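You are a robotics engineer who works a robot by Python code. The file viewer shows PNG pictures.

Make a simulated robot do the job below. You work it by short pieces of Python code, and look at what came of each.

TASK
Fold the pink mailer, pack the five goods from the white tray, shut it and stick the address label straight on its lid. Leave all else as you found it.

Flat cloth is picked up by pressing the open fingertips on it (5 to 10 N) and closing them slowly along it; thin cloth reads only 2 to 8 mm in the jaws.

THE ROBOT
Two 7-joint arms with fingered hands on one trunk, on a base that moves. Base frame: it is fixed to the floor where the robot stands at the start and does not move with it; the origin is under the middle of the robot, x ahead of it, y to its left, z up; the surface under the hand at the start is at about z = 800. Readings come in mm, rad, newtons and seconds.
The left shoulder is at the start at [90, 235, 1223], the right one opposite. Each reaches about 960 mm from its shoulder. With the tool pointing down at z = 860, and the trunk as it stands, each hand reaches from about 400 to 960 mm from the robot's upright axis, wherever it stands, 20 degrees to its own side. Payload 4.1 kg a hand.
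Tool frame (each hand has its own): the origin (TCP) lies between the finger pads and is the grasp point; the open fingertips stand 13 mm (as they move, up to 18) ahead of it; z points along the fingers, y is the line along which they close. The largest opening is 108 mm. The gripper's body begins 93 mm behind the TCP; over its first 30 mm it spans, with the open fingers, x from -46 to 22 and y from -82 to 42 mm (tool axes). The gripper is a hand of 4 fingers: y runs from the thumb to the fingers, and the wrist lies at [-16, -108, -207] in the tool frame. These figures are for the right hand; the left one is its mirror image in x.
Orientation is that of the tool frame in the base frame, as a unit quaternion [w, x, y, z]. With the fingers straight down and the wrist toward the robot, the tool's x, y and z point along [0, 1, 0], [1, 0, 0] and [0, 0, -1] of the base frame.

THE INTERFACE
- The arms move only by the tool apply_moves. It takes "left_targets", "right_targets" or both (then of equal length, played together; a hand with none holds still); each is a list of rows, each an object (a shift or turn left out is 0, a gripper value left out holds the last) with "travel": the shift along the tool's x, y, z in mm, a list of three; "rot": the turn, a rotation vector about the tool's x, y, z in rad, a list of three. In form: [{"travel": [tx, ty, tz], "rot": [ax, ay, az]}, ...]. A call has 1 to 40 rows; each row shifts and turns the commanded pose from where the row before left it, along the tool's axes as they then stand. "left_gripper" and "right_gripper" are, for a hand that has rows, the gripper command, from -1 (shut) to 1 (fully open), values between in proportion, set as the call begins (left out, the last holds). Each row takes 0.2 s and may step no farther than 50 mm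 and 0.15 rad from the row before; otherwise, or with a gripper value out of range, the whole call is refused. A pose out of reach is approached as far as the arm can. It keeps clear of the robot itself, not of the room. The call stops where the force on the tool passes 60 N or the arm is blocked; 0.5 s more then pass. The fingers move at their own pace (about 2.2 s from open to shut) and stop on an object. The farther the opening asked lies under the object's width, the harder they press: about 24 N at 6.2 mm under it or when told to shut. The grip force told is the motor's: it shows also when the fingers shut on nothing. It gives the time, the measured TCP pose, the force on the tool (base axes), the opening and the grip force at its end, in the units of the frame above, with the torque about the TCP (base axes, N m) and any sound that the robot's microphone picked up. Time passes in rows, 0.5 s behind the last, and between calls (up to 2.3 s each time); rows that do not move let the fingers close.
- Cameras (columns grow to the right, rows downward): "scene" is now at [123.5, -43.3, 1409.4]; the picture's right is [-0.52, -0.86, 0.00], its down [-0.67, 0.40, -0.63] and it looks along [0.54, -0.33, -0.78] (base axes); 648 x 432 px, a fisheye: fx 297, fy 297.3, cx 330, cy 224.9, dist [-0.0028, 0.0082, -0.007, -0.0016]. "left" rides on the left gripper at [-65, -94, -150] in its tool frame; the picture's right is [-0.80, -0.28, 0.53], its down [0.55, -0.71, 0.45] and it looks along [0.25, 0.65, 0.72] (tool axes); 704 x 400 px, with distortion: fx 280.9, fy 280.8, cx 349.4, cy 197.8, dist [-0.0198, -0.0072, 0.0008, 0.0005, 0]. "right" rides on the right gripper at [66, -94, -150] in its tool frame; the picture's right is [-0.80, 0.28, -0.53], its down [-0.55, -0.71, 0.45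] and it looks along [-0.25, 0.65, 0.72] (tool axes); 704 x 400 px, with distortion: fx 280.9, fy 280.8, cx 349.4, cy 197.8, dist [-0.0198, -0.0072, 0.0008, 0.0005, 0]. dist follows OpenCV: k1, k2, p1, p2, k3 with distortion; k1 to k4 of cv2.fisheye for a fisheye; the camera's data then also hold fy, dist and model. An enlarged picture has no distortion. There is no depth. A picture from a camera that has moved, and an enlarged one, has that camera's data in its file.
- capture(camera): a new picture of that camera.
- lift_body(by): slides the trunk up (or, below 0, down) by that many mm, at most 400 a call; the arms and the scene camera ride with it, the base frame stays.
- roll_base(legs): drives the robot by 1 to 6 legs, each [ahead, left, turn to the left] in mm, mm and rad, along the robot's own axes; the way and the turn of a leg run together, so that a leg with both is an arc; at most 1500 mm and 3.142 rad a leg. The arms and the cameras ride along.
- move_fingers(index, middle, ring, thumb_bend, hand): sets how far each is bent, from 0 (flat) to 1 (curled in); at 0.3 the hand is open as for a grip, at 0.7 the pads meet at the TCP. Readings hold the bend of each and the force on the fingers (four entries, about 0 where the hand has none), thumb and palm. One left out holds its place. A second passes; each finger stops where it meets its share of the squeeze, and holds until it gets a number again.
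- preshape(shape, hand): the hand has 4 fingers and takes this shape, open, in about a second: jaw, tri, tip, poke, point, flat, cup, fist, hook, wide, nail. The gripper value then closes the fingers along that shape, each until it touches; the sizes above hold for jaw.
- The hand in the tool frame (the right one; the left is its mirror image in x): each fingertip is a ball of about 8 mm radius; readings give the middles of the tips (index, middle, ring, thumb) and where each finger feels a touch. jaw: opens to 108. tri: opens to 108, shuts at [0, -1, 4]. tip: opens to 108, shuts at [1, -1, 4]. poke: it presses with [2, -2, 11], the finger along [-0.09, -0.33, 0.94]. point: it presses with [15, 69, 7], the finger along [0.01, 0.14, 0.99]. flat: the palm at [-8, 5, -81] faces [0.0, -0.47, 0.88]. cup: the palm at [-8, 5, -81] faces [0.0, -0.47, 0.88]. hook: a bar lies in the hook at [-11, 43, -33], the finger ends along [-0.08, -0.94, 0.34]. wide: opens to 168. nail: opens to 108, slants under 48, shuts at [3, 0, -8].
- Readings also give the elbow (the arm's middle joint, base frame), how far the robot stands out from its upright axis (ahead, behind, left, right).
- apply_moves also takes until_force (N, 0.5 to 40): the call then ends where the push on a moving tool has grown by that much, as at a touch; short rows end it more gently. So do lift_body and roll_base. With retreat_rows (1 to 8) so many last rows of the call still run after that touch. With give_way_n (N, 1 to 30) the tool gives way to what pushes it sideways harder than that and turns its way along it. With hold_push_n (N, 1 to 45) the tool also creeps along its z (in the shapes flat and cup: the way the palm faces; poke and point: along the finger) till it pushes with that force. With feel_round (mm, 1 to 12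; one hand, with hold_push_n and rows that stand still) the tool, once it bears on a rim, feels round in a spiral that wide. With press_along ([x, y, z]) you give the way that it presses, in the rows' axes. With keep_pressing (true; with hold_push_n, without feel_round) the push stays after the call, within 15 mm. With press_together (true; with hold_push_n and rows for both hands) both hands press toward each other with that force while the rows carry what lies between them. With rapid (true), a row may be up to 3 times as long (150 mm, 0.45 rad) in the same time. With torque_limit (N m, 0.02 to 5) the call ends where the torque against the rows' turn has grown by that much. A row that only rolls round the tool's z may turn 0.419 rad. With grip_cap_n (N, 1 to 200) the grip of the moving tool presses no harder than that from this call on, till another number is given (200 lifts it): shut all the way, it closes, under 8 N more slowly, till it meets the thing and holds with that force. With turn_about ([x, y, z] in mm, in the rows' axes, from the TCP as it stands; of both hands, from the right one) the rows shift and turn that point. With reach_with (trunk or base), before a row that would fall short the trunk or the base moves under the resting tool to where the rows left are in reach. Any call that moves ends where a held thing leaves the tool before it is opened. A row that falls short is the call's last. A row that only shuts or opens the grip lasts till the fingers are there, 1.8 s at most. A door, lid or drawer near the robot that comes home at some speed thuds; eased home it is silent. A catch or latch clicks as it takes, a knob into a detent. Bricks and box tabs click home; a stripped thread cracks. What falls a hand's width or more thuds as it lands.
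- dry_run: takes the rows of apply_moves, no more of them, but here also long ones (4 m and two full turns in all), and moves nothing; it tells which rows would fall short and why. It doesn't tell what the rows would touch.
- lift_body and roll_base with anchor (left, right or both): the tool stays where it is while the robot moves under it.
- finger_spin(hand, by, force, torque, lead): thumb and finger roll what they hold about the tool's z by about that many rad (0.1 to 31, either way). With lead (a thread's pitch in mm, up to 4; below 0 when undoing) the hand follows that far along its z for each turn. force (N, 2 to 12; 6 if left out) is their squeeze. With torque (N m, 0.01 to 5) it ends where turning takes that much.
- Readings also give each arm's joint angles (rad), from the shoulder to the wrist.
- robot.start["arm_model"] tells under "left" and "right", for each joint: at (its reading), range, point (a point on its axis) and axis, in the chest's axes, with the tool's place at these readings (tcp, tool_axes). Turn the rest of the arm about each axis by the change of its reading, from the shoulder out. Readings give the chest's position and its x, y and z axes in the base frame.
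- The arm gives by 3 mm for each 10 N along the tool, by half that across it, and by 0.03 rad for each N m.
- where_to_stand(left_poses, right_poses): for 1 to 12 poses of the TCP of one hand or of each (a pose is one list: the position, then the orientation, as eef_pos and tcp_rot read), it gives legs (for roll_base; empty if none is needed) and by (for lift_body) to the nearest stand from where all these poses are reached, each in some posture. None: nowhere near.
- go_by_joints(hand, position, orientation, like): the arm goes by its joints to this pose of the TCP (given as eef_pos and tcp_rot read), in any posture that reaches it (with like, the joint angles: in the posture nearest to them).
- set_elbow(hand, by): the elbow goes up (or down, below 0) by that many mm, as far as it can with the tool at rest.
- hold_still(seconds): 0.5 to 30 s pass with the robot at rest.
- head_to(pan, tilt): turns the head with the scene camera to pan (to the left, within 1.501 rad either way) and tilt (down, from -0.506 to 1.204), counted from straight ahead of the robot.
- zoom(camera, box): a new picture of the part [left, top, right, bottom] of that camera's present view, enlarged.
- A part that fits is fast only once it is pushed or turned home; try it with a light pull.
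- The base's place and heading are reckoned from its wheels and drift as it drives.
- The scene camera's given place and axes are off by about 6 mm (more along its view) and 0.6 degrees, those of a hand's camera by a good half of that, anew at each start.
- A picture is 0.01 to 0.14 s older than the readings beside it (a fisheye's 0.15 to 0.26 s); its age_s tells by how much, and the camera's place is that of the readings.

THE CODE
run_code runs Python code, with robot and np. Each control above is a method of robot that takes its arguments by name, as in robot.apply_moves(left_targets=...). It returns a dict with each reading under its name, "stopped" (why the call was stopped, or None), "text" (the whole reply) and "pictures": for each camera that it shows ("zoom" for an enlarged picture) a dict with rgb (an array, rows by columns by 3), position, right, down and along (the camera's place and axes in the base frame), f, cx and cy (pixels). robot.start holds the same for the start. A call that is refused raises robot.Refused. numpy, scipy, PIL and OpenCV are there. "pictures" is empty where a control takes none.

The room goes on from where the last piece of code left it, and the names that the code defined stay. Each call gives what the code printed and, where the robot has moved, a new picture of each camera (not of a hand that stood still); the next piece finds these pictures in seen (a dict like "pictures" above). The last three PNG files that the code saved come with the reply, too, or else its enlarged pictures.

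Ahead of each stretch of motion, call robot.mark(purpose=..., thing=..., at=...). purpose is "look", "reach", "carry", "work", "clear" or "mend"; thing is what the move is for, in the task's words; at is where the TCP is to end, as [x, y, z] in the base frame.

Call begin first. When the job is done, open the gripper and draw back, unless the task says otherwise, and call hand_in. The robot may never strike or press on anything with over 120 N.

Request:
begin()

```text
The code runs in /workdir/runs/start0.
time: 0.0
left_eef_pos: [679.7, 22.0, 1081.6]
left_tcp_rot: [0.0, 0.708, 0.707, 0.0]
left_contact_force: [-0.1, 0.1, -0.1]
left_torque: [-0.02, -0.04, -0.03]
left_gripper_width: 107.6
left_gripper_force: 0.1
left_shape: jaw
left_bend: [0.3, 0.3, 0.3, 0.3]
left_finger forces: [0.0, 0.0, 0.0, 0.1, 0.1, 0.0]
left_fingertips: [[-9.1, 61.6, 3.8], [9.4, 60.5, 4.4], [28.6, 61.3, 0.0], [7.2, -60.3, 2.4]]
left_joint angles: [1.213, 0.499, -0.843, 1.854, 0.721, -1.824, 1.237]
left_elbow: [455.3, 318.1, 1130.2]
right_eef_pos: [486.4, -459.5, 1096.7]
right_tcp_rot: [-0.001, 0.707, 0.707, 0.0]
right_contact_force: [0.3, -0.2, 0.5]
right_torque: [0.01, -0.04, 0.0]
right_gripper_width: 107.7
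right_gripper_force: 0.2
right_shape: jaw
right_bend: [0.3, 0.3, 0.3, 0.3]
right_finger forces: [0.0, 0.0, 0.0, 0.0, 0.0, 0.1]
right_fingertips: [[8.9, 61.1, 3.5], [-9.8, 62.5, 3.4], [-28.5, 62.3, 1.1], [-6.8, -61.5, 2.9]]
right_joint angles: [-0.044, 2.559, -0.565, 2.292, 0.674, -0.019, 1.67]
right_elbow: [109.3, -465.5, 1517.4]
trunk travel left (down, up): [-716.0, 224.0]
robot x, y, heading: [0.1, 2.0, 0.001]
stands out: [762.0, 289.0, 388.0, 553.0]
chest position: [4.1, -1.2, 1208.2]
chest axes: [[1.0, 0.0, -0.0036], [0.0, 1.0, 0.0014], [0.0036, -0.0014, 1.0]]
head pan, tilt: [-0.543, 0.887]
at 0 s; pictures: scene, right, left
```

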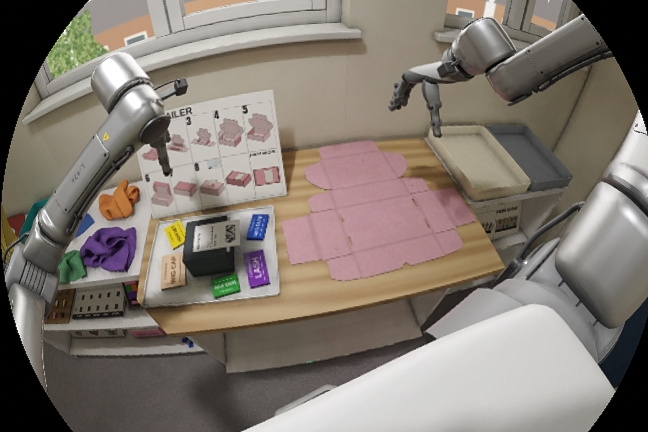

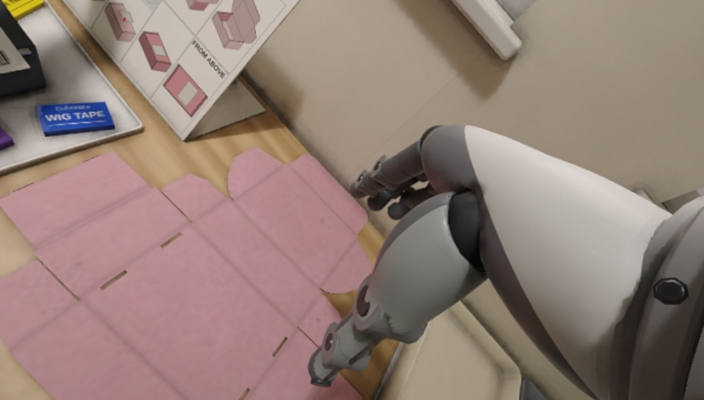

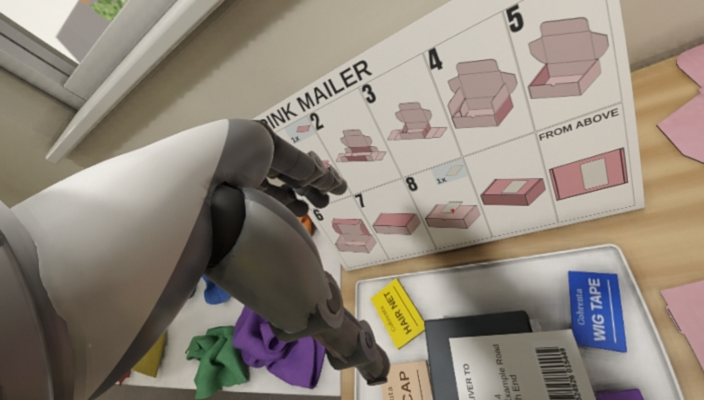

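```python
import json
print(robot.start.keys())
for k,v in robot.start['pictures'].items():
    print(k, {a:(b if a!='rgb' else b.shape) for a,b in v.items()})
print(json.dumps(robot.start['arm_model']) if 'arm_model' in robot.start else None)
r=robot.zoom(camera='left', box=[250,0,650,280])
r=robot.zoom(camera='scene', box=[270,125,490,295])
r=robot.zoom(camera='scene', box=[135,190,300,320])
```

```text
dict_keys(['stopped', 'text', 'time', 'left_eef_pos', 'left_tcp_rot', 'left_contact_force', 'left_torque', 'left_gripper_width', 'left_gripper_force', 'left_shape', 'left_bend', 'left_finger forces', 'left_fingertips', 'left_joint angles', 'left_elbow', 'right_eef_pos', 'right_tcp_rot', 'right_contact_force', 'right_torque', 'right_gripper_width', 'right_gripper_force', 'right_shape', 'right_bend', 'right_finger forces', 'right_fingertips', 'right_joint angles', 'right_elbow', 'trunk travel left (down, up)', 'robot x, y, heading', 'stands out', 'chest position', 'chest axes', 'head pan, tilt', 'pictures', 'arm_model'])
scene {'position': array([ 123.5,  -43.3, 1409.4]), 'right': array([-5.162e-01, -8.565e-01,  7.000e-04]), 'down': array([-0.6657,  0.4007, -0.6295]), 'along': array([ 0.5389, -0.3254, -0.777 ]), 'f': 297.0, 'cx': 330.0, 'cy': 224.9, 'fy': 297.3, 'dist': array([-0.0028,  0.0082, -0.007 , -0.0016]), 'model': 'fisheye', 'age_s': 0.245, 'rgb': (432, 648, 3)}
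right {'position': array([ 393.1, -394.7, 1249.5]), 'right': array([ 0.282 , -0.7991,  0.5311]), 'down': array([-0.7071, -0.5472, -0.4479]), 'along': array([ 0.6485, -0.2491, -0.7193]), 'f': 280.9, 'cx': 349.4, 'cy': 197.8, 'fy': 280.8, 'dist': array([-0.0198, -0.0072,  0.0008,  0.0005,  0.    ]), 'model': 'radial', 'age_s': 0.046, 'rgb': (400, 704, 3)}
left {'position': array([ 586. ,  -44.4, 1233.4]), 'right': array([-0.284 , -0.7977, -0.532 ]), 'down': array([-0.7056,  0.5496, -0.4474]), 'along': array([ 0.6492,  0.2483, -0.7189]), 'f': 280.9, 'cx': 349.4, 'cy': 197.8, 'fy': 280.8, 'dist': array([-0.0198, -0.0072,  0.0008,  0.0005,  0.    ]), 'model': 'radial', 'age_s': 0.046, 'rgb': (400, 704, 3)}
{"left": {"at": [1.2137, 0.49934, -0.84352, 1.85284, 0.71995, -1.82422, 1.23796], "range": [[-1.15192, 2.96706], [-0.40143, 2.56563], [-2.56563, 2.56563], [0.03491, 2.51327], [-2.86234, 2.86234], [-2.00713, 2.00713], [-3.00197, 3.00197]], "point": [[65.7, 167.3, 0.3], [86.0, 236.8, 13.8], [191.6, 270.1, -16.8], [449.7, 320.4, -77.6], [491.3, 225.0, -41.2], [562.5, 41.2, 84.3], [595.9, 41.1, 40.6]], "axis": [[0.0011, -0.9557, -0.2942], [0.3464, -0.2756, 0.8967], [-0.9193, -0.29, 0.266], [-0.1346, -0.4035, -0.905], [-0.0993, 0.9142, -0.3928], [-0.7513, -0.3278, -0.5728], [-0.6067, 0.0014, 0.7949]], "slides": [false, false, false, false, false, false, false], "tcp": [672.0, 24.6, -122.0], "tool_axes": [[-0.0001, 1.0, -0.0018], [1.0, 0.0001, 0.0061], [0.0061, -0.0018, -1.0]]}, "right": {"at": [-0.04381, 2.5583, -0.56531, 2.29144, 0.67352, -0.01972, 1.66958], "range": [[-1.15192, 2.96706], [-0.40143, 2.56563], [-2.56563, 2.56563], [0.03491, 2.51327], [-2.86234, 2.86234], [-2.00713, 2.00713], [-3.00197, 3.00197]], "point": [[65.7, -164.0, 0.8], [64.7, -237.6, 0.9], [67.6, -300.7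, 96.8], [100.3, -462.5, 310.3], [182.0, -483.2, 239.2], [369.3, -472.5, 99.8], [402.7, -472.6, 56.0]], "axis": [[-0.0011, -0.9549, 0.2968], [-0.9992, 0.013, 0.0382], [0.0248, -0.5498, 0.8349], [0.5621, 0.6983, 0.4432], [0.6048, 0.0184, -0.7961], [0.7912, 0.0996, 0.6034], [0.6065, -0.0012, -0.7951]], "slides": [false, false, false, false, false, false, false], "tcp": [478.8, -456.6, -106.6], "tool_axes": [[0.0, 1.0, -0.0015], [1.0, 0.0, 0.0059], [0.0059, -0.0015, -1.0]]}}
at 0 s; pictures: 002_zoom.png, 003_zoom.png, 004_zoom.png
```

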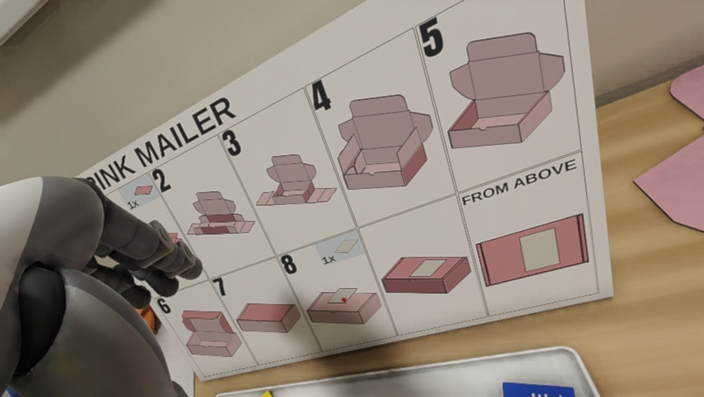

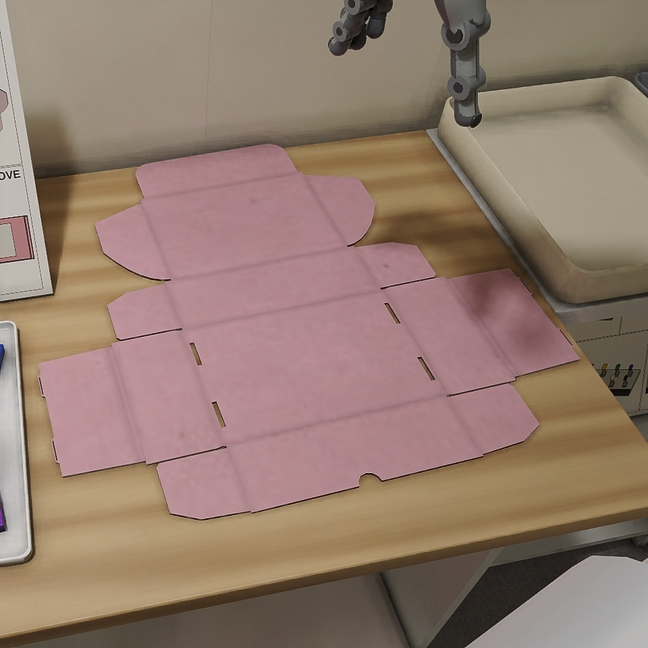

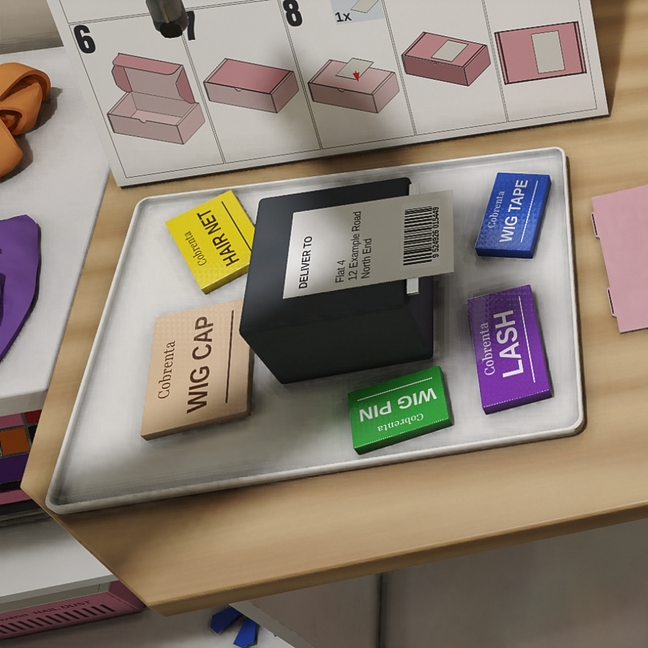

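```python
r=robot.zoom(camera='scene', box=[135,105,215,185])
r=robot.zoom(camera='scene', box=[205,95,290,180])
r=robot.zoom(camera='left', box=[300,90,460,190])
```

```text
at 0 s; pictures: 005_zoom.png, 006_zoom.png, 007_zoom.png
```

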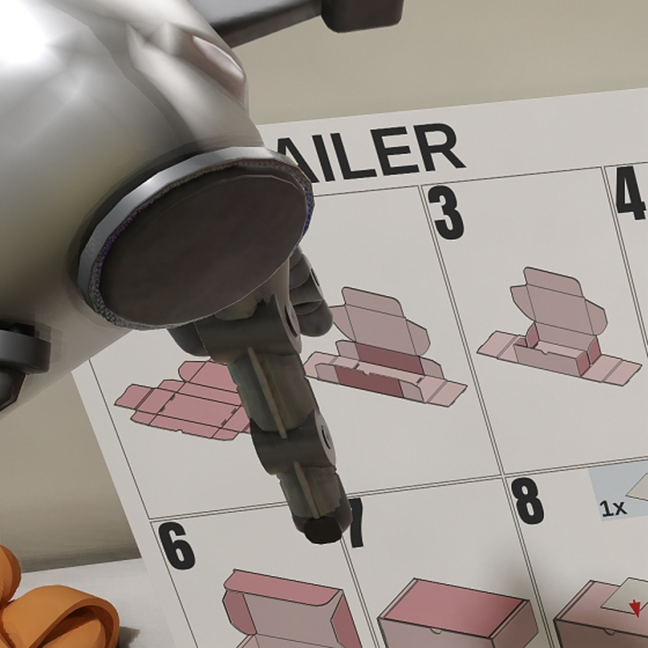

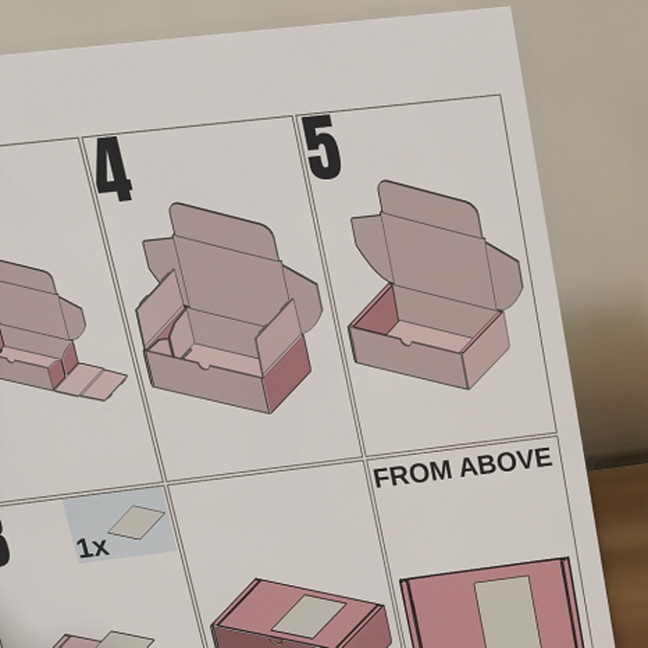

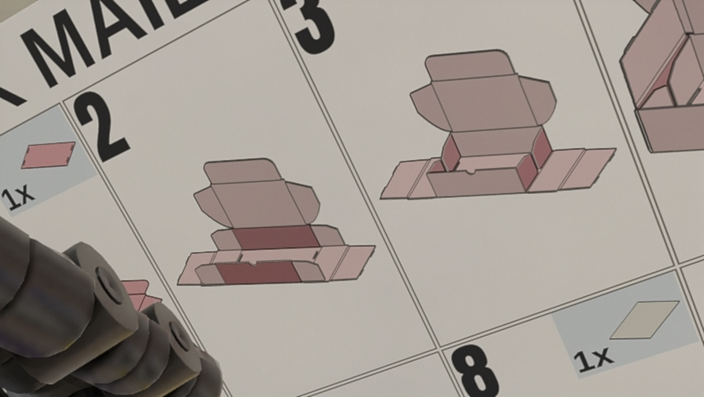

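```python
r=robot.zoom(camera='left', box=[430,0,630,140])
r=robot.zoom(camera='left', box=[310,170,480,270])
r=robot.zoom(camera='left', box=[470,120,640,220])
```

```text
at 0 s; pictures: 008_zoom.png, 009_zoom.png, 010_zoom.png
```

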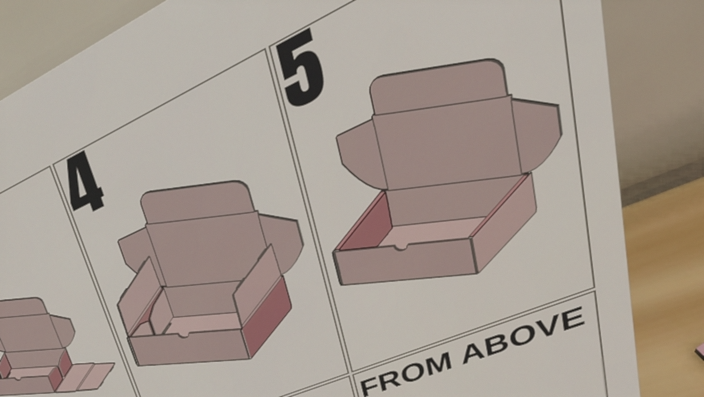

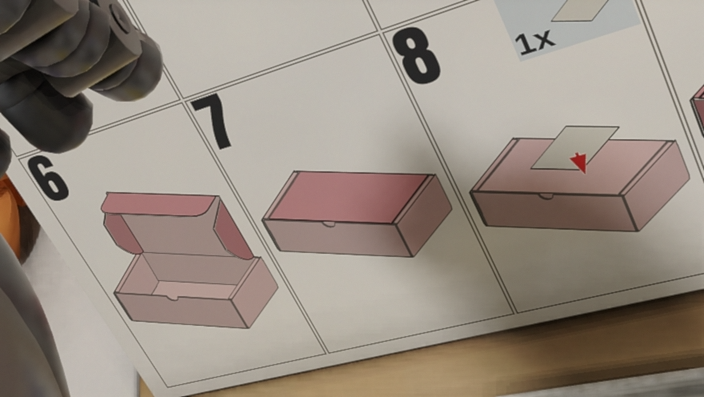

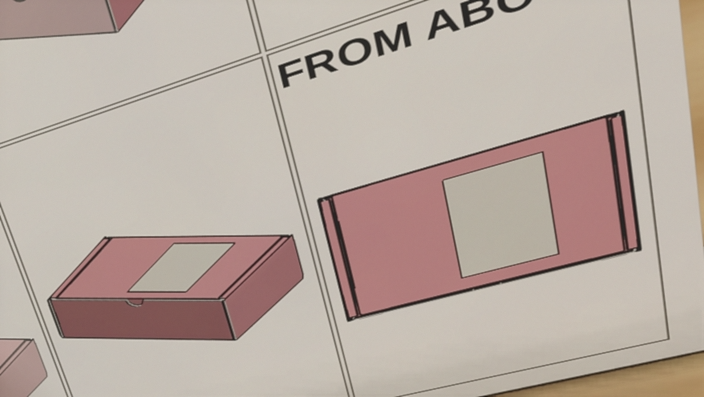

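```python
import cv2, os
from PIL import Image, ImageDraw
from scipy.spatial.transform import Rotation as Rot
np.set_printoptions(precision=2, suppress=True, linewidth=160)
def camR(c): 
    R=np.array([c['right'],c['down'],c['along']],float)
    u,s,vt=np.linalg.svd(R); return u@vt
def camK(c): return np.array([[c['f'],0,c['cx']],[0,c.get('fy',c['f']),c['cy']],[0,0,1.]])
def proj(c,P):
    P=np.asarray(P,float).reshape(-1,3)
    Q=(P-np.array(c['position']))@camR(c).T
    m=c.get('model',None); d=c.get('dist',None)
    if m=='fisheye':
        r=np.hypot(Q[:,0],Q[:,1]); th=np.arctan2(r,Q[:,2])
        td=th*(1+d[0]*th**2+d[1]*th**4+d[2]*th**6+d[3]*th**8)
        x=Q[:,0]/np.maximum(r,1e-9)*td; y=Q[:,1]/np.maximum(r,1e-9)*td
    else:
        z=np.maximum(Q[:,2],1e-3)
        x=Q[:,0]/z; y=Q[:,1]/z
        if m=='radial' and d is not None:
            r2=np.minimum(x*x+y*y,4); k=1+d[0]*r2+d[1]*r2**2+d[4]*r2**3
            x,y=x*k+2*d[2]*x*y+d[3]*(r2+2*x*x), y*k+d[2]*(r2+2*y*y)+2*d[3]*x*y
    return np.stack([c['f']*x+c['cx'], c.get('fy',c['f'])*y+c['cy']],1)
def ray(c,uv):
    uv=np.array(uv,float).reshape(-1,1,2); m=c.get('model',None)
    if m=='fisheye': n=cv2.fisheye.undistortPoints(uv,camK(c),np.array(c['dist'],float))
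    elif m=='radial': n=cv2.undistortPoints(uv,camK(c),np.array(c['dist'],float))
    else: n=cv2.undistortPoints(uv,camK(c),None)
    n=n.reshape(-1,2); d=np.c_[n,np.ones(len(n))]@camR(c)
    return d/np.linalg.norm(d,axis=1,keepdims=True)
def onz(c,uv,z):
    d=ray(c,uv); p=np.array(c['position'],float)
    return p+d*((z-p[2])/d[:,2])[:,None]
def tri(obs):
    A=np.zeros((3,3)); b=np.zeros(3); L=[]
    for c,uv in obs:
        d=ray(c,uv)[0]; p=np.array(c['position'],float); M=np.eye(3)-np.outer(d,d); A+=M; b+=M@p; L.append((M,p))
    X=np.linalg.solve(A,b); return X,[round(float(np.linalg.norm(M@(X-p))),1) for M,p in L]
def ortho(c,xr,yr,z,s=2.0,grid=50,name=None):
    xs=np.arange(xr[1],xr[0],-1/s); ys=np.arange(yr[1],yr[0],-1/s)
    X,Y=np.meshgrid(xs,ys,indexing='ij')
    uv=proj(c,np.stack([X.ravel(),Y.ravel(),np.full(X.size,z)],1)).astype(np.float32)
    im=cv2.remap(np.ascontiguousarray(c['rgb']),uv[:,0].reshape(X.shape),uv[:,1].reshape(X.shape),cv2.INTER_CUBIC)
    if grid:
        for x in range(int(np.ceil(xr[0]/grid)*grid),int(xr[1]),grid):
            v=int(round((xr[1]-x)*s)); cv2.line(im,(0,v),(12,v),(0,0,255),1); cv2.putText(im,str(x),(14,v+4),0,0.4,(0,0,255),1)
        for y in range(int(np.ceil(yr[0]/grid)*grid),int(yr[1]),grid):
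            u=int(round((yr[1]-y)*s)); cv2.line(im,(u,0),(u,12),(0,0,255),1); cv2.putText(im,str(y),(u-14,24),0,0.4,(0,0,255),1)
    if name: Image.fromarray(im).save(name)
    return im
def Z(cam,box):
    return robot.zoom(camera=cam,box=list(box))['pictures']['zoom']
zs=Z('scene',[270,125,490,295]); zr=Z('right',[0,100,420,400])
print({a:(b if a!='rgb' else b.shape) for a,b in zs.items()})
ortho(zs,(330,850),(-650,-50),800,name='o1.png')
ortho(zr,(330,850),(-650,-50),800,name='o2.png')
Image.fromarray(zr['rgb']).save('zr.png')
```

```text
{'position': array([ 123.5,  -43.3, 1409.4]), 'right': array([-0.52, -0.86,  0.  ]), 'down': array([-0.67,  0.4 , -0.63]), 'along': array([ 0.54, -0.33, -0.78]), 'f': 773.1, 'cx': 164.6, 'cy': 371.2, 'age_s': 0.245, 'rgb': (648, 648, 3)}
at 0 s; pictures: o1.png, o2.png, zr.png
```

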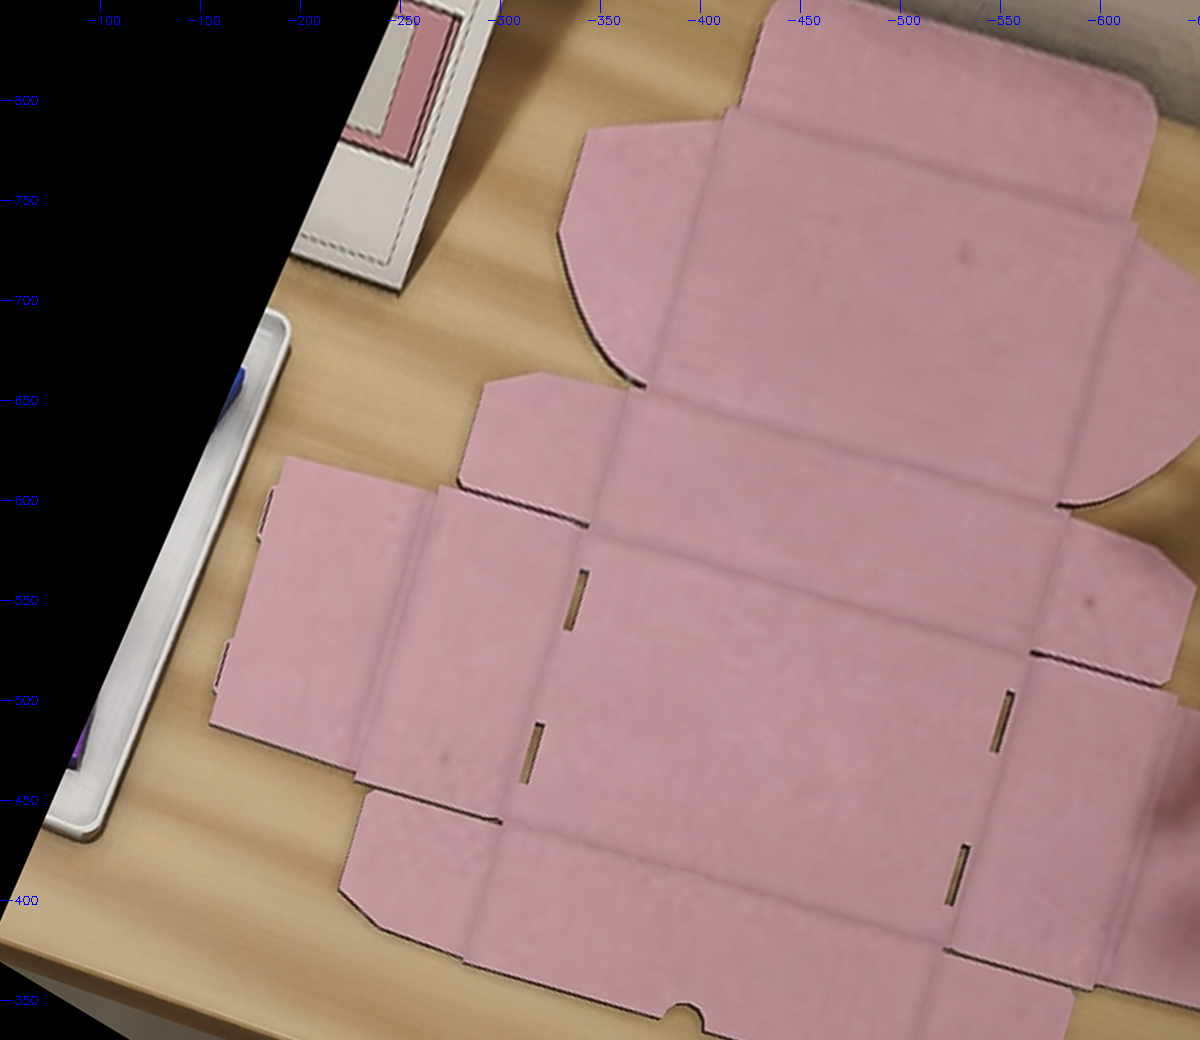

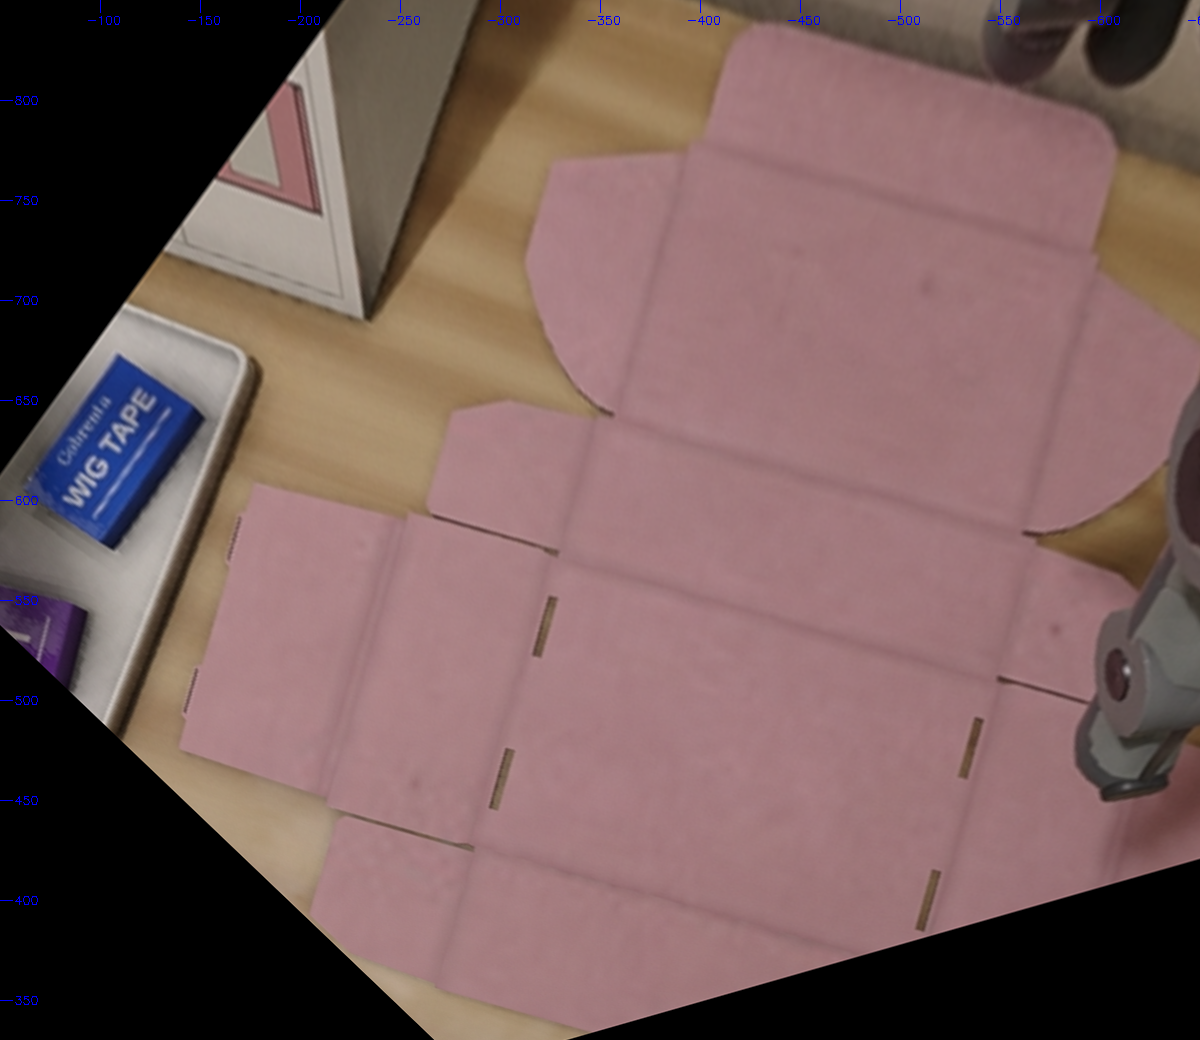

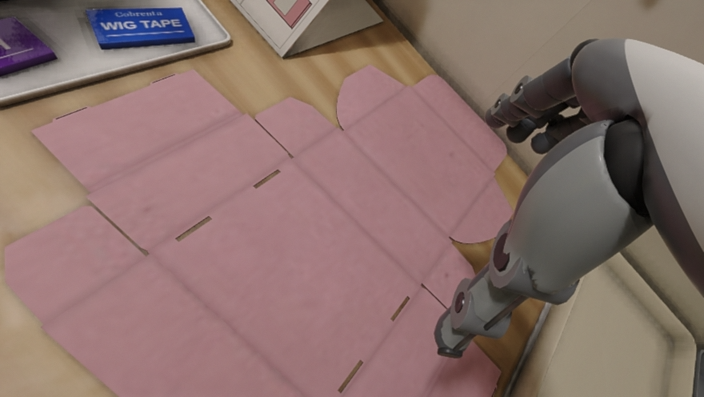

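```python
z1=Z('scene',[275,205,345,275]); z2=Z('scene',[320,235,390,305]); z3=Z('scene',[420,180,490,250])
```

```text
at 0 s; pictures: 013_zoom.png, 014_zoom.png, 015_zoom.png
```

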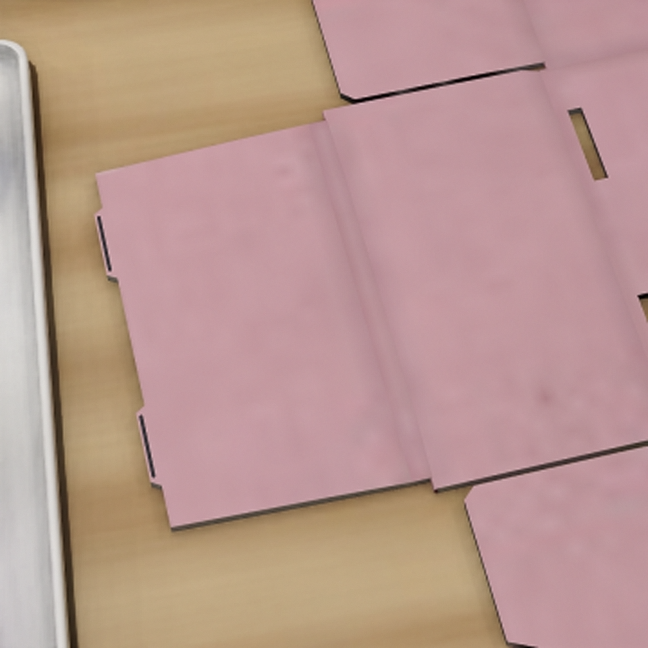

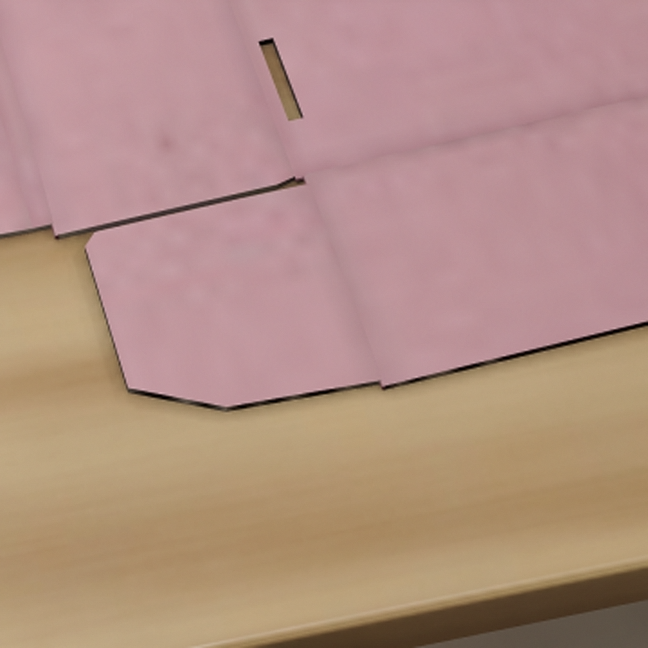

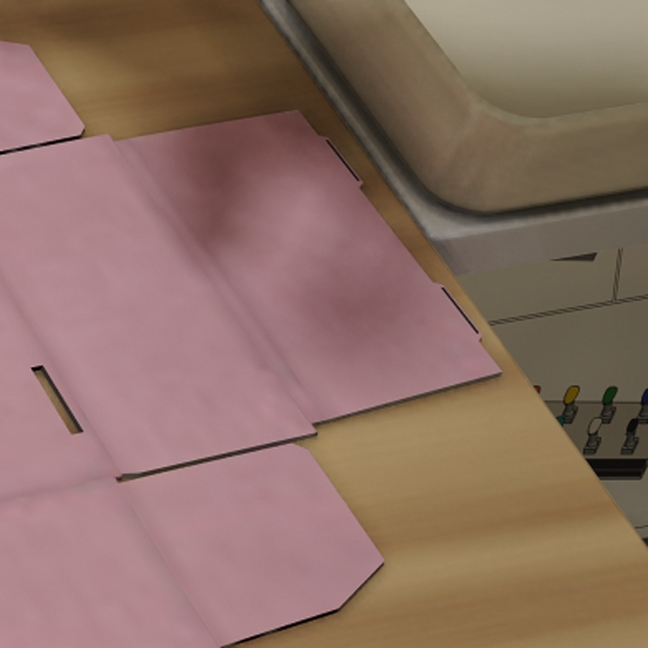

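```python
z4=Z('left',[620,270,704,400]); z5=Z('right',[0,140,130,220]); z6=Z('right',[270,310,400,400])
```

```text
at 0 s; pictures: 016_zoom.png, 017_zoom.png, 018_zoom.png
```

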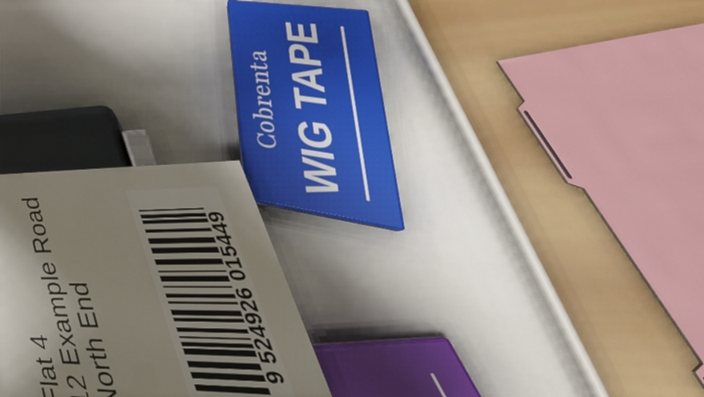

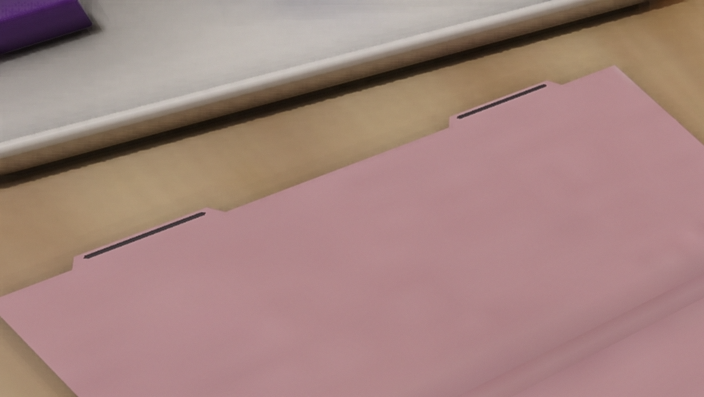

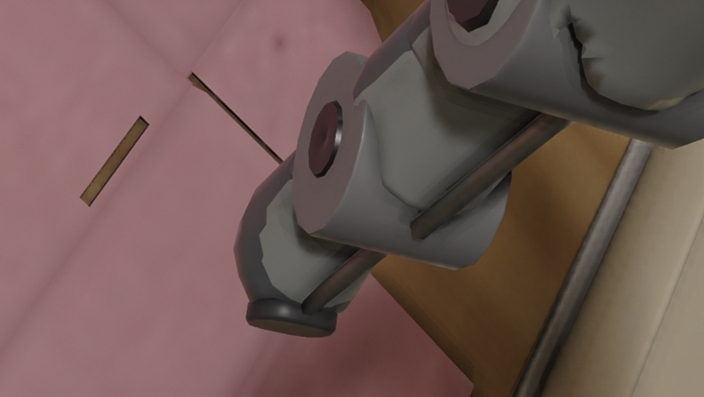

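```python
za=Z('scene',[375,10,525,150]); zb=Z('scene',[70,40,210,190]); zc=Z('scene',[400,150,648,400])
```

```text
at 0 s; pictures: 019_zoom.png, 020_zoom.png, 021_zoom.png
```

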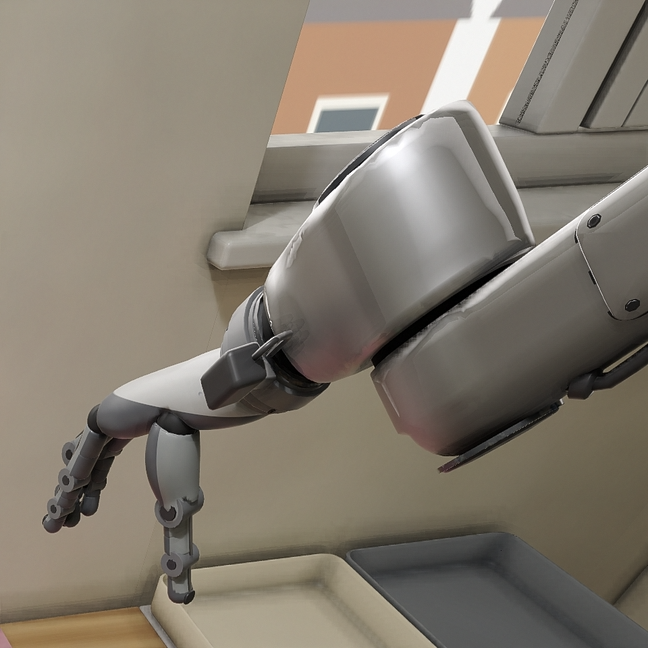

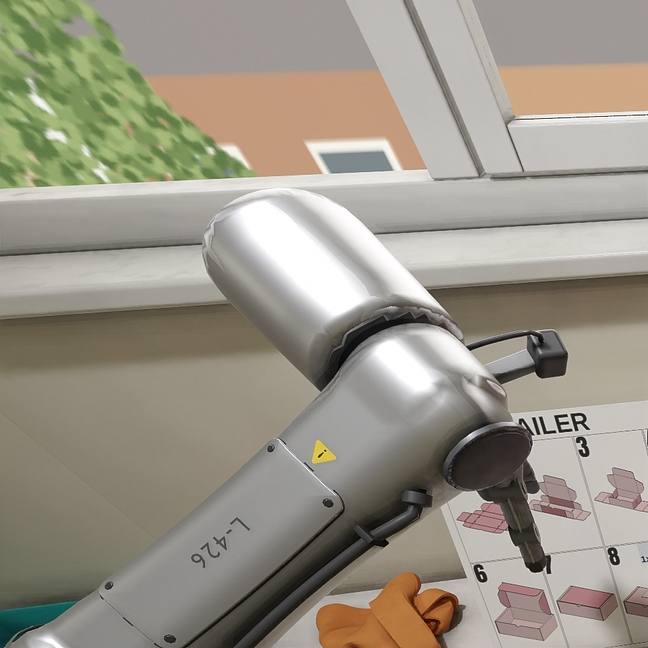

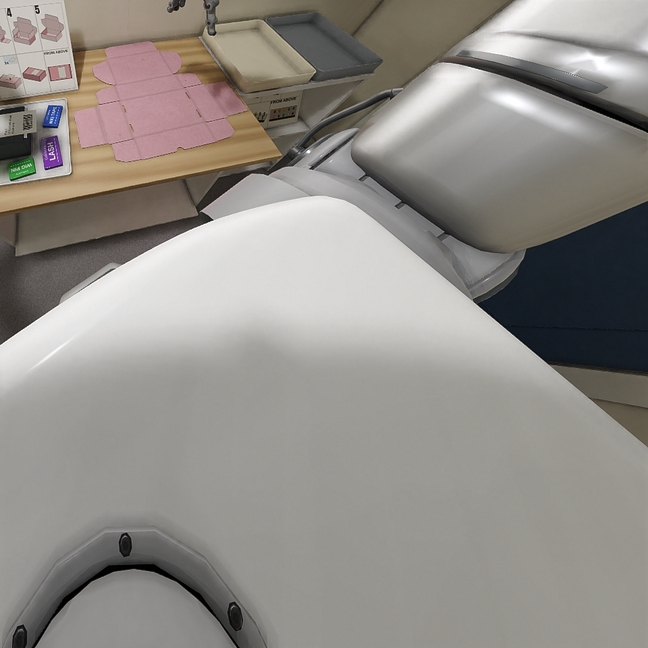

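```python
S0=robot.start['pictures']['scene']; R0=robot.start['pictures']['right']; L0=robot.start['pictures']['left']
robot.mark(purpose='look', thing='floor to the right of the robot', at=[486,-459,1097])
r=robot.head_to(pan=-1.35, tilt=0.85)
print(r['text'][-400:])
```

```text
[-6.8, -61.5, 2.9]]
right_joint angles: [-0.045, 2.559, -0.565, 2.292, 0.674, -0.017, 1.67]
right_elbow: [109.3, -465.5, 1517.4]
trunk travel left (down, up): [-716.0, 224.0]
robot x, y, heading: [0.1, 2.0, 0.001]
stands out: [761.0, 289.0, 387.0, 553.0]
chest position: [4.1, -1.2, 1208.2]
chest axes: [[1.0, 0.0, -0.0035], [0.0, 1.0, 0.0014], [0.0035, -0.0014, 1.0]]
head pan, tilt: [-1.347, 0.85]
at 2 s; pictures: scene
```

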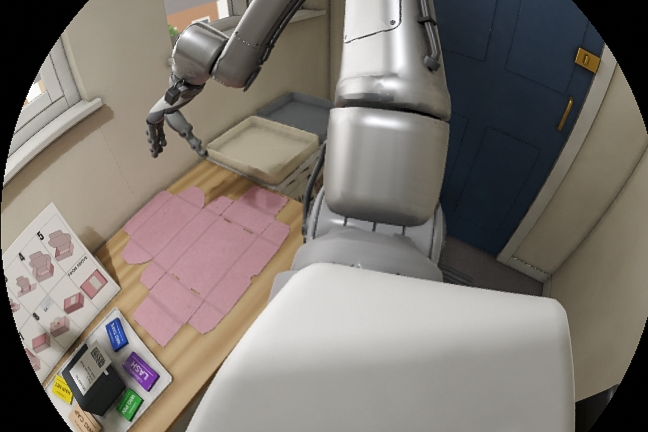

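```python
S1=seen['scene']; print(S1['position'])
print('door bottom, corner',onz(S1,[(447,236),(497,258),(545,283),(552,296)],0))
zs1=Z('scene',[110,170,300,360])
ortho(zs1,(280,900),(-750,-50),820,s=1.6,name='o1.png')
ortho(zs,(280,900),(-750,-50),820,s=1.6,name='o2.png')
# triangulate slot ends etc. from the earlier top views (z=800 maps)
def o2w(px,xr1=850,yr1=-50,s=2.0,z=800): return np.array([xr1-px[1]/s, yr1-px[0]/s, z])
pairs=[((585,570),(553,598)),((525,783),(494,808)),((1010,692),(979,718)),((950,905),(921,930)),((287,457),(254,484)),((210,724),(180,748)),((587,129),(553,161)),((463,963),(436,987)),((1138,224),(1098,256))]
for a,b in pairs:
    print(tri([(zs,proj(zs,o2w(a))),(zr,proj(zr,o2w(b)))]))
# inner wall corner with the left camera
print(tri([(z4,(497,61)),(z5,(617,67))]), tri([(z4,(497,61)),(z1,(96,174))]))
```

```text
[  73.2  -82.  1412.5]
door bottom, corner [[ -414.87 -1364.44     0.  ]
 [ -766.14 -1253.15     0.  ]
 [-1129.29 -1112.58     0.  ]
 [-1169.54 -1018.63     0.  ]]
(array([ 543.18, -329.65,  827.32]), [1.9, 1.9])
(array([ 443.86, -301.88,  825.  ]), [1.0, 1.0])
(array([ 484.56, -529.39,  830.74]), [0.3, 0.3])
(array([ 385.42, -503.61,  826.98]), [0.1, 0.1])
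(array([ 598.26, -187.8 ,  825.14]), [2.2, 2.2])
(array([ 473.24, -151.51,  822.07]), [1.5, 1.5])
(array([ 750.17, -329.51,  828.14]), [3.4, 3.4])
(array([ 359.01, -273.54,  821.66]), [0.9, 0.9])
(array([ 693.15, -579.27,  842.24]), [1.9, 1.9])
(array([ 607.22, -181.84,  805.96]), [1.6, 1.6]) (array([ 608.75, -185.09,  813.47]), [4.6, 4.6])
at 2 s; pictures: o1.png, o2.png
```

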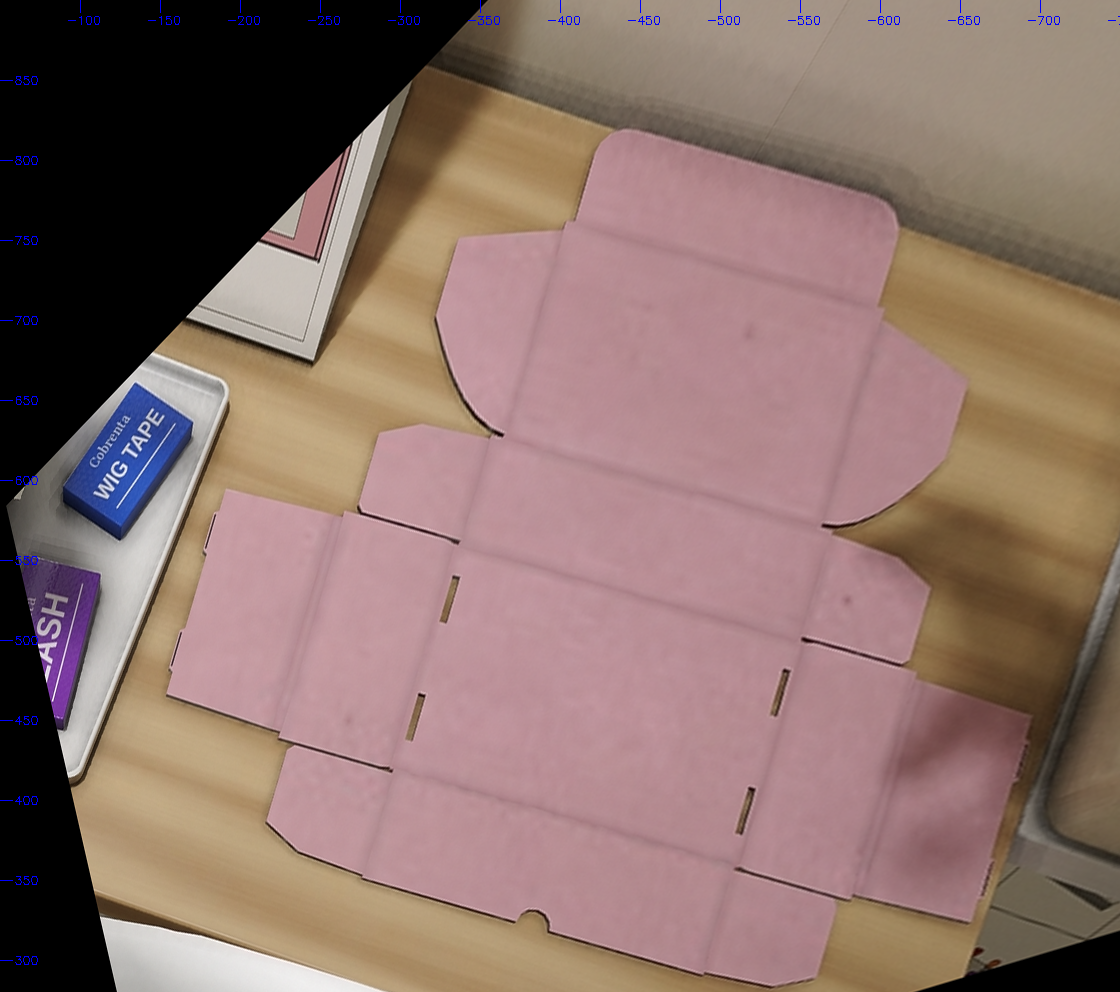

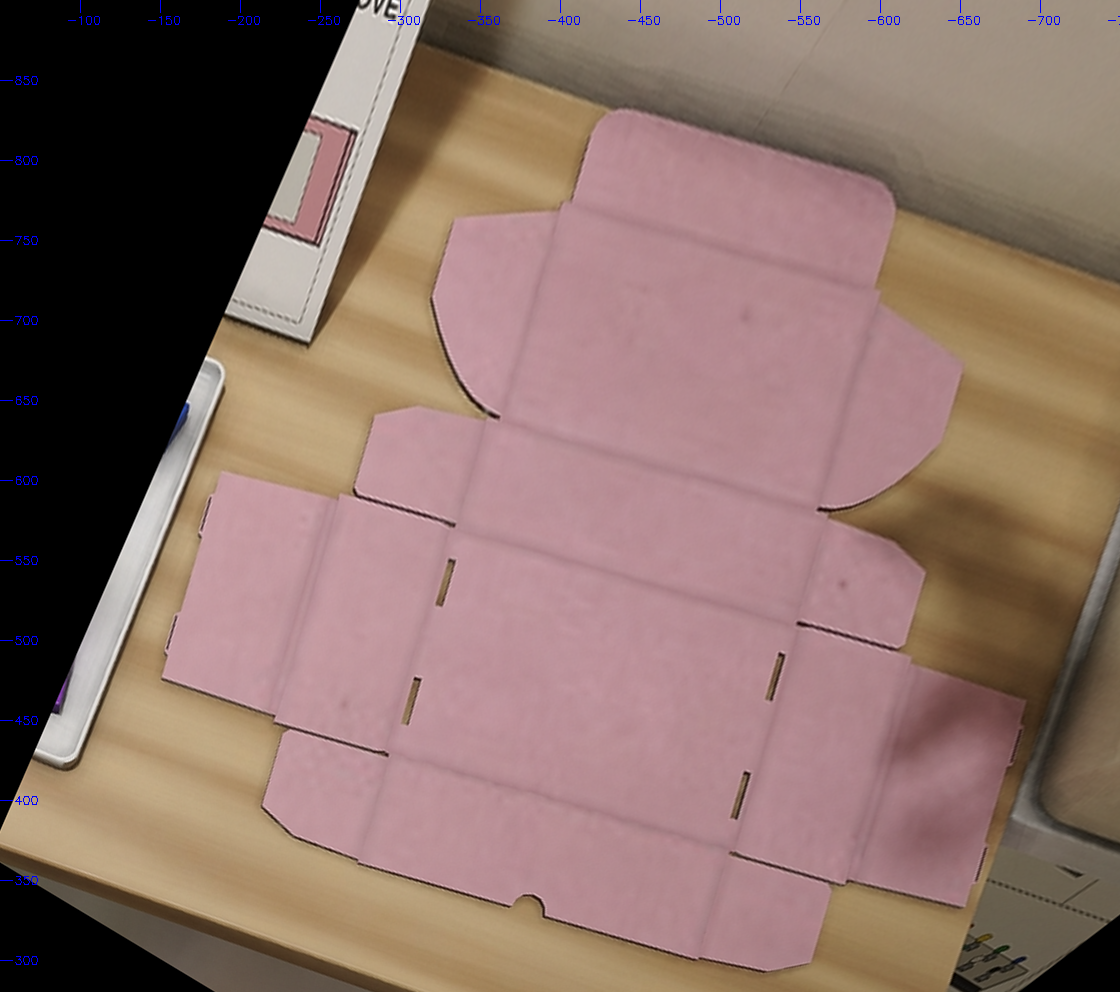

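```python
from scipy.optimize import least_squares
AM=robot.start['arm_model']
def q2R(q): return Rot.from_quat([q[1],q[2],q[3],q[0]]).as_matrix()
def R2q(R):
    q=Rot.from_matrix(R).as_quat(); return [q[3],q[0],q[1],q[2]]
def Rx(d): return Rot.from_euler('x',d,degrees=True).as_matrix()
def Ry(d): return Rot.from_euler('y',d,degrees=True).as_matrix()
def Rz(d): return Rot.from_euler('z',d,degrees=True).as_matrix()
RD=np.array([[0,1,0],[1,0,0],[0,0,-1.]])
def fk(h,q,allp=False):
    m=AM[h]; R=np.eye(3); t=np.zeros(3); pts=[]; axs=[]
    for i in range(7):
        a=np.array(m['axis'][i]); a=a/np.linalg.norm(a); p=np.array(m['point'][i])
        pts.append(R@p+t); axs.append(R@a)
        Ri=Rot.from_rotvec(a*(q[i]-m['at'][i])).as_matrix()
        t=R@(p-Ri@p)+t; R=R@Ri
    P=R@np.array(m['tcp'])+t; Rt=R@np.array(m['tool_axes']).T
    return (P,Rt,np.array(pts),np.array(axs)) if allp else (P,Rt)
def ik(h,P,Rt,q0,w=0.5):
    rg=np.array(AM[h]['range']); q0=np.clip(q0,rg[:,0]+0.021,rg[:,1]-0.021)
    def f(q):
        p,R=fk(h,q); return np.r_[p-P,300*Rot.from_matrix(R@Rt.T).as_rotvec(),w*(q-q0)]
    s=least_squares(f,q0,bounds=(rg[:,0]+0.02,rg[:,1]-0.02),max_nfev=60)
    return s.x,np.linalg.norm(s.fun[:6])
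def ori(yaw,pitch=0,roll=0):
    # yaw: heading of tool y (deg); pitch>0: fingers lean toward tool y (wrist lower, thumb lower); roll about the heading
    return Rz(yaw)@Rx(roll)@Ry(-pitch)@RD
print(ori(0,30))
rng=np.random.default_rng(0)
def sols(h,P,Rt,n=14):
    rg=np.array(AM[h]['range']); out=[]
    for i in range(n):
        q,e=ik(h,P,Rt,rng.uniform(rg[:,0],rg[:,1]))
        if e<2: out.append(q)
    return out
for D in (600,680):
  for name,p,Rt in [('front',(-150,-40,20),ori(0,30)),('side',(0,-270,20),ori(90,30)),('sidetop',(0,-100,90),ori(90,0)),('ear',(110,-190,20),ori(90,30)),('hold',(0,-40,10),ori(50,10))]:
    s=sols('right',np.array([D,0,800-1208])+p,Rt)
    print(D,name,len(s))
    for q in s[:4]: print('    ',q,fk('right',q,True)[2][3])
```

```text
[[ 0.    0.87  0.5 ]
 [ 1.    0.    0.  ]
 [ 0.    0.5  -0.87]]
600 front 7
     [ 0.89  0.54 -1.55  2.33  2.84  1.94 -1.46] [ 379.19 -364.91 -198.18]
     [ 1.52  0.2  -2.11  2.19 -2.84  1.98 -0.57] [ 464.25 -179.4   -32.4 ]
     [ 1.52  0.2  -2.11  2.19 -2.84  1.98 -0.57] [ 464.25 -179.39  -32.4 ]
     [-0.35 -0.04 -0.49  2.34  2.64  0.91 -2.84] [ -35.1  -204.81 -369.12]
600 side 8
     [ 1.41  0.23  2.43  0.91 -1.09 -1.99 -2.5 ] [ 462.19 -251.42  -62.38]
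     [ 0.52  0.32  0.36  1.33  1.4  -1.96 -1.33] [ 294.33 -349.91 -291.85]
     [ 0.48  0.53  0.07  1.33  1.68 -1.72 -1.32] [ 276.37 -415.35 -271.45]
     [ 1.17  1.03 -2.09  1.19  0.34  1.13  0.69] [ 359.82 -497.05  -41.65]
600 sidetop 9
     [ 0.74  0.54 -0.43  1.38 -1.8   1.52  2.13] [ 355.78 -385.52 -215.75]
     [ 0.91  0.8  -0.87  1.81  1.55 -1.17 -0.57] [ 370.38 -448.04 -130.89]
     [ 1.    0.86 -1.01  1.81  1.62 -1.06 -0.57] [ 378.62 -456.55  -96.81]
     [ 1.09  0.9  -1.15  1.81  1.69 -0.96 -0.58] [ 385.93 -459.71  -65.99]
600 ear 11
     [ 1.17  0.62 -2.15  0.56  0.47  1.35  0.89] [ 421.5  -372.35 -111.16]
     [1.11 0.16 1.91 0.55 2.7  1.89 0.9 ] [ 424.87 -262.71 -164.56]
     [ 1.    0.61 -0.82  0.66  2.32 -1.37 -1.68] [ 409.52 -379.47 -133.1 ]
     [ 1.2   0.62 -2.25  0.59  0.57  1.35  0.85] [ 425.29 -370.26 -102.86]
600 hold 8
     [ 0.38  0.26 -0.5   1.9   0.57 -1.24 -0.11] [ 241.21 -312.33 -335.07]
     [ 1.1   0.85 -1.68  1.86  0.27 -0.47  1.17] [ 389.46 -446.32  -87.01]
     [ 0.52  0.51 -0.52  1.63 -2.24  1.    2.88] [ 289.31 -390.65 -276.69]
     [ 0.34  0.14 -0.39  1.89  0.52 -1.32 -0.24] [ 227.95 -270.41 -347.83]
680 front 9
     [-0.22 -0.27 -0.56  1.94 -0.81 -0.79  0.48] [  20.65 -119.49 -362.  ]
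     [ 0.6   0.56 -1.1   2.19  2.79  1.58 -1.83] [ 302.5  -394.98 -263.84]
     [ 0.24  0.35 -1.06  1.97 -0.71 -1.32  1.24] [ 179.17 -338.81 -352.86]
     [-0.02  0.06 -0.77  1.95 -0.8  -1.05  0.87] [  81.47 -239.77 -382.92]
680 side 12
     [ 0.79  0.44  0.18  0.81  1.44 -1.8  -1.55] [ 372.7  -364.87 -207.11]
     [ 0.93  0.68 -1.27  0.39 -0.36  1.53  1.05] [ 382.75 -407.06 -158.6 ]
     [ 1.24  0.66 -1.99  0.41 -2.84 -1.51 -2.06] [ 430.03 -376.82  -78.62]
     [ 0.9   0.64 -1.06  0.34 -0.57  1.57  1.07] [ 383.43 -398.29 -165.94]
680 sidetop 8
     [ 1.84  0.5  -2.42  1.15 -2.84 -0.77 -1.75] [ 458.05 -257.96  120.94]
     [ 1.04  0.63 -0.9   1.01 -1.38  1.25  1.94] [ 413.82 -382.52 -119.73]
     [ 1.46  0.78 -1.61  1.41  2.25 -0.79 -1.  ] [ 438.74 -386.68   27.84]
     [ 1.65 -0.33  2.18  1.43  2.06  1.74  0.71] [412.73 -33.16 -28.43]
680 ear 0
680 hold 4
     [ 1.37  0.72 -1.96  1.35 -0.81  0.02  2.51] [ 439.23 -380.41  -22.19]
     [ 1.62  0.59 -2.1   1.44 -2.84  0.08 -1.47] [ 461.91 -310.44   53.5 ]
     [ 0.69  0.52 -0.84  1.65  0.79 -0.88  0.11] [ 338.64 -377.98 -239.91]
     [ 0.91  0.7  -1.23  1.66  0.79 -0.61  0.43] [ 377.9  -413.89 -160.01]
at 2 s; pictures: none, as the robot has not moved
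```

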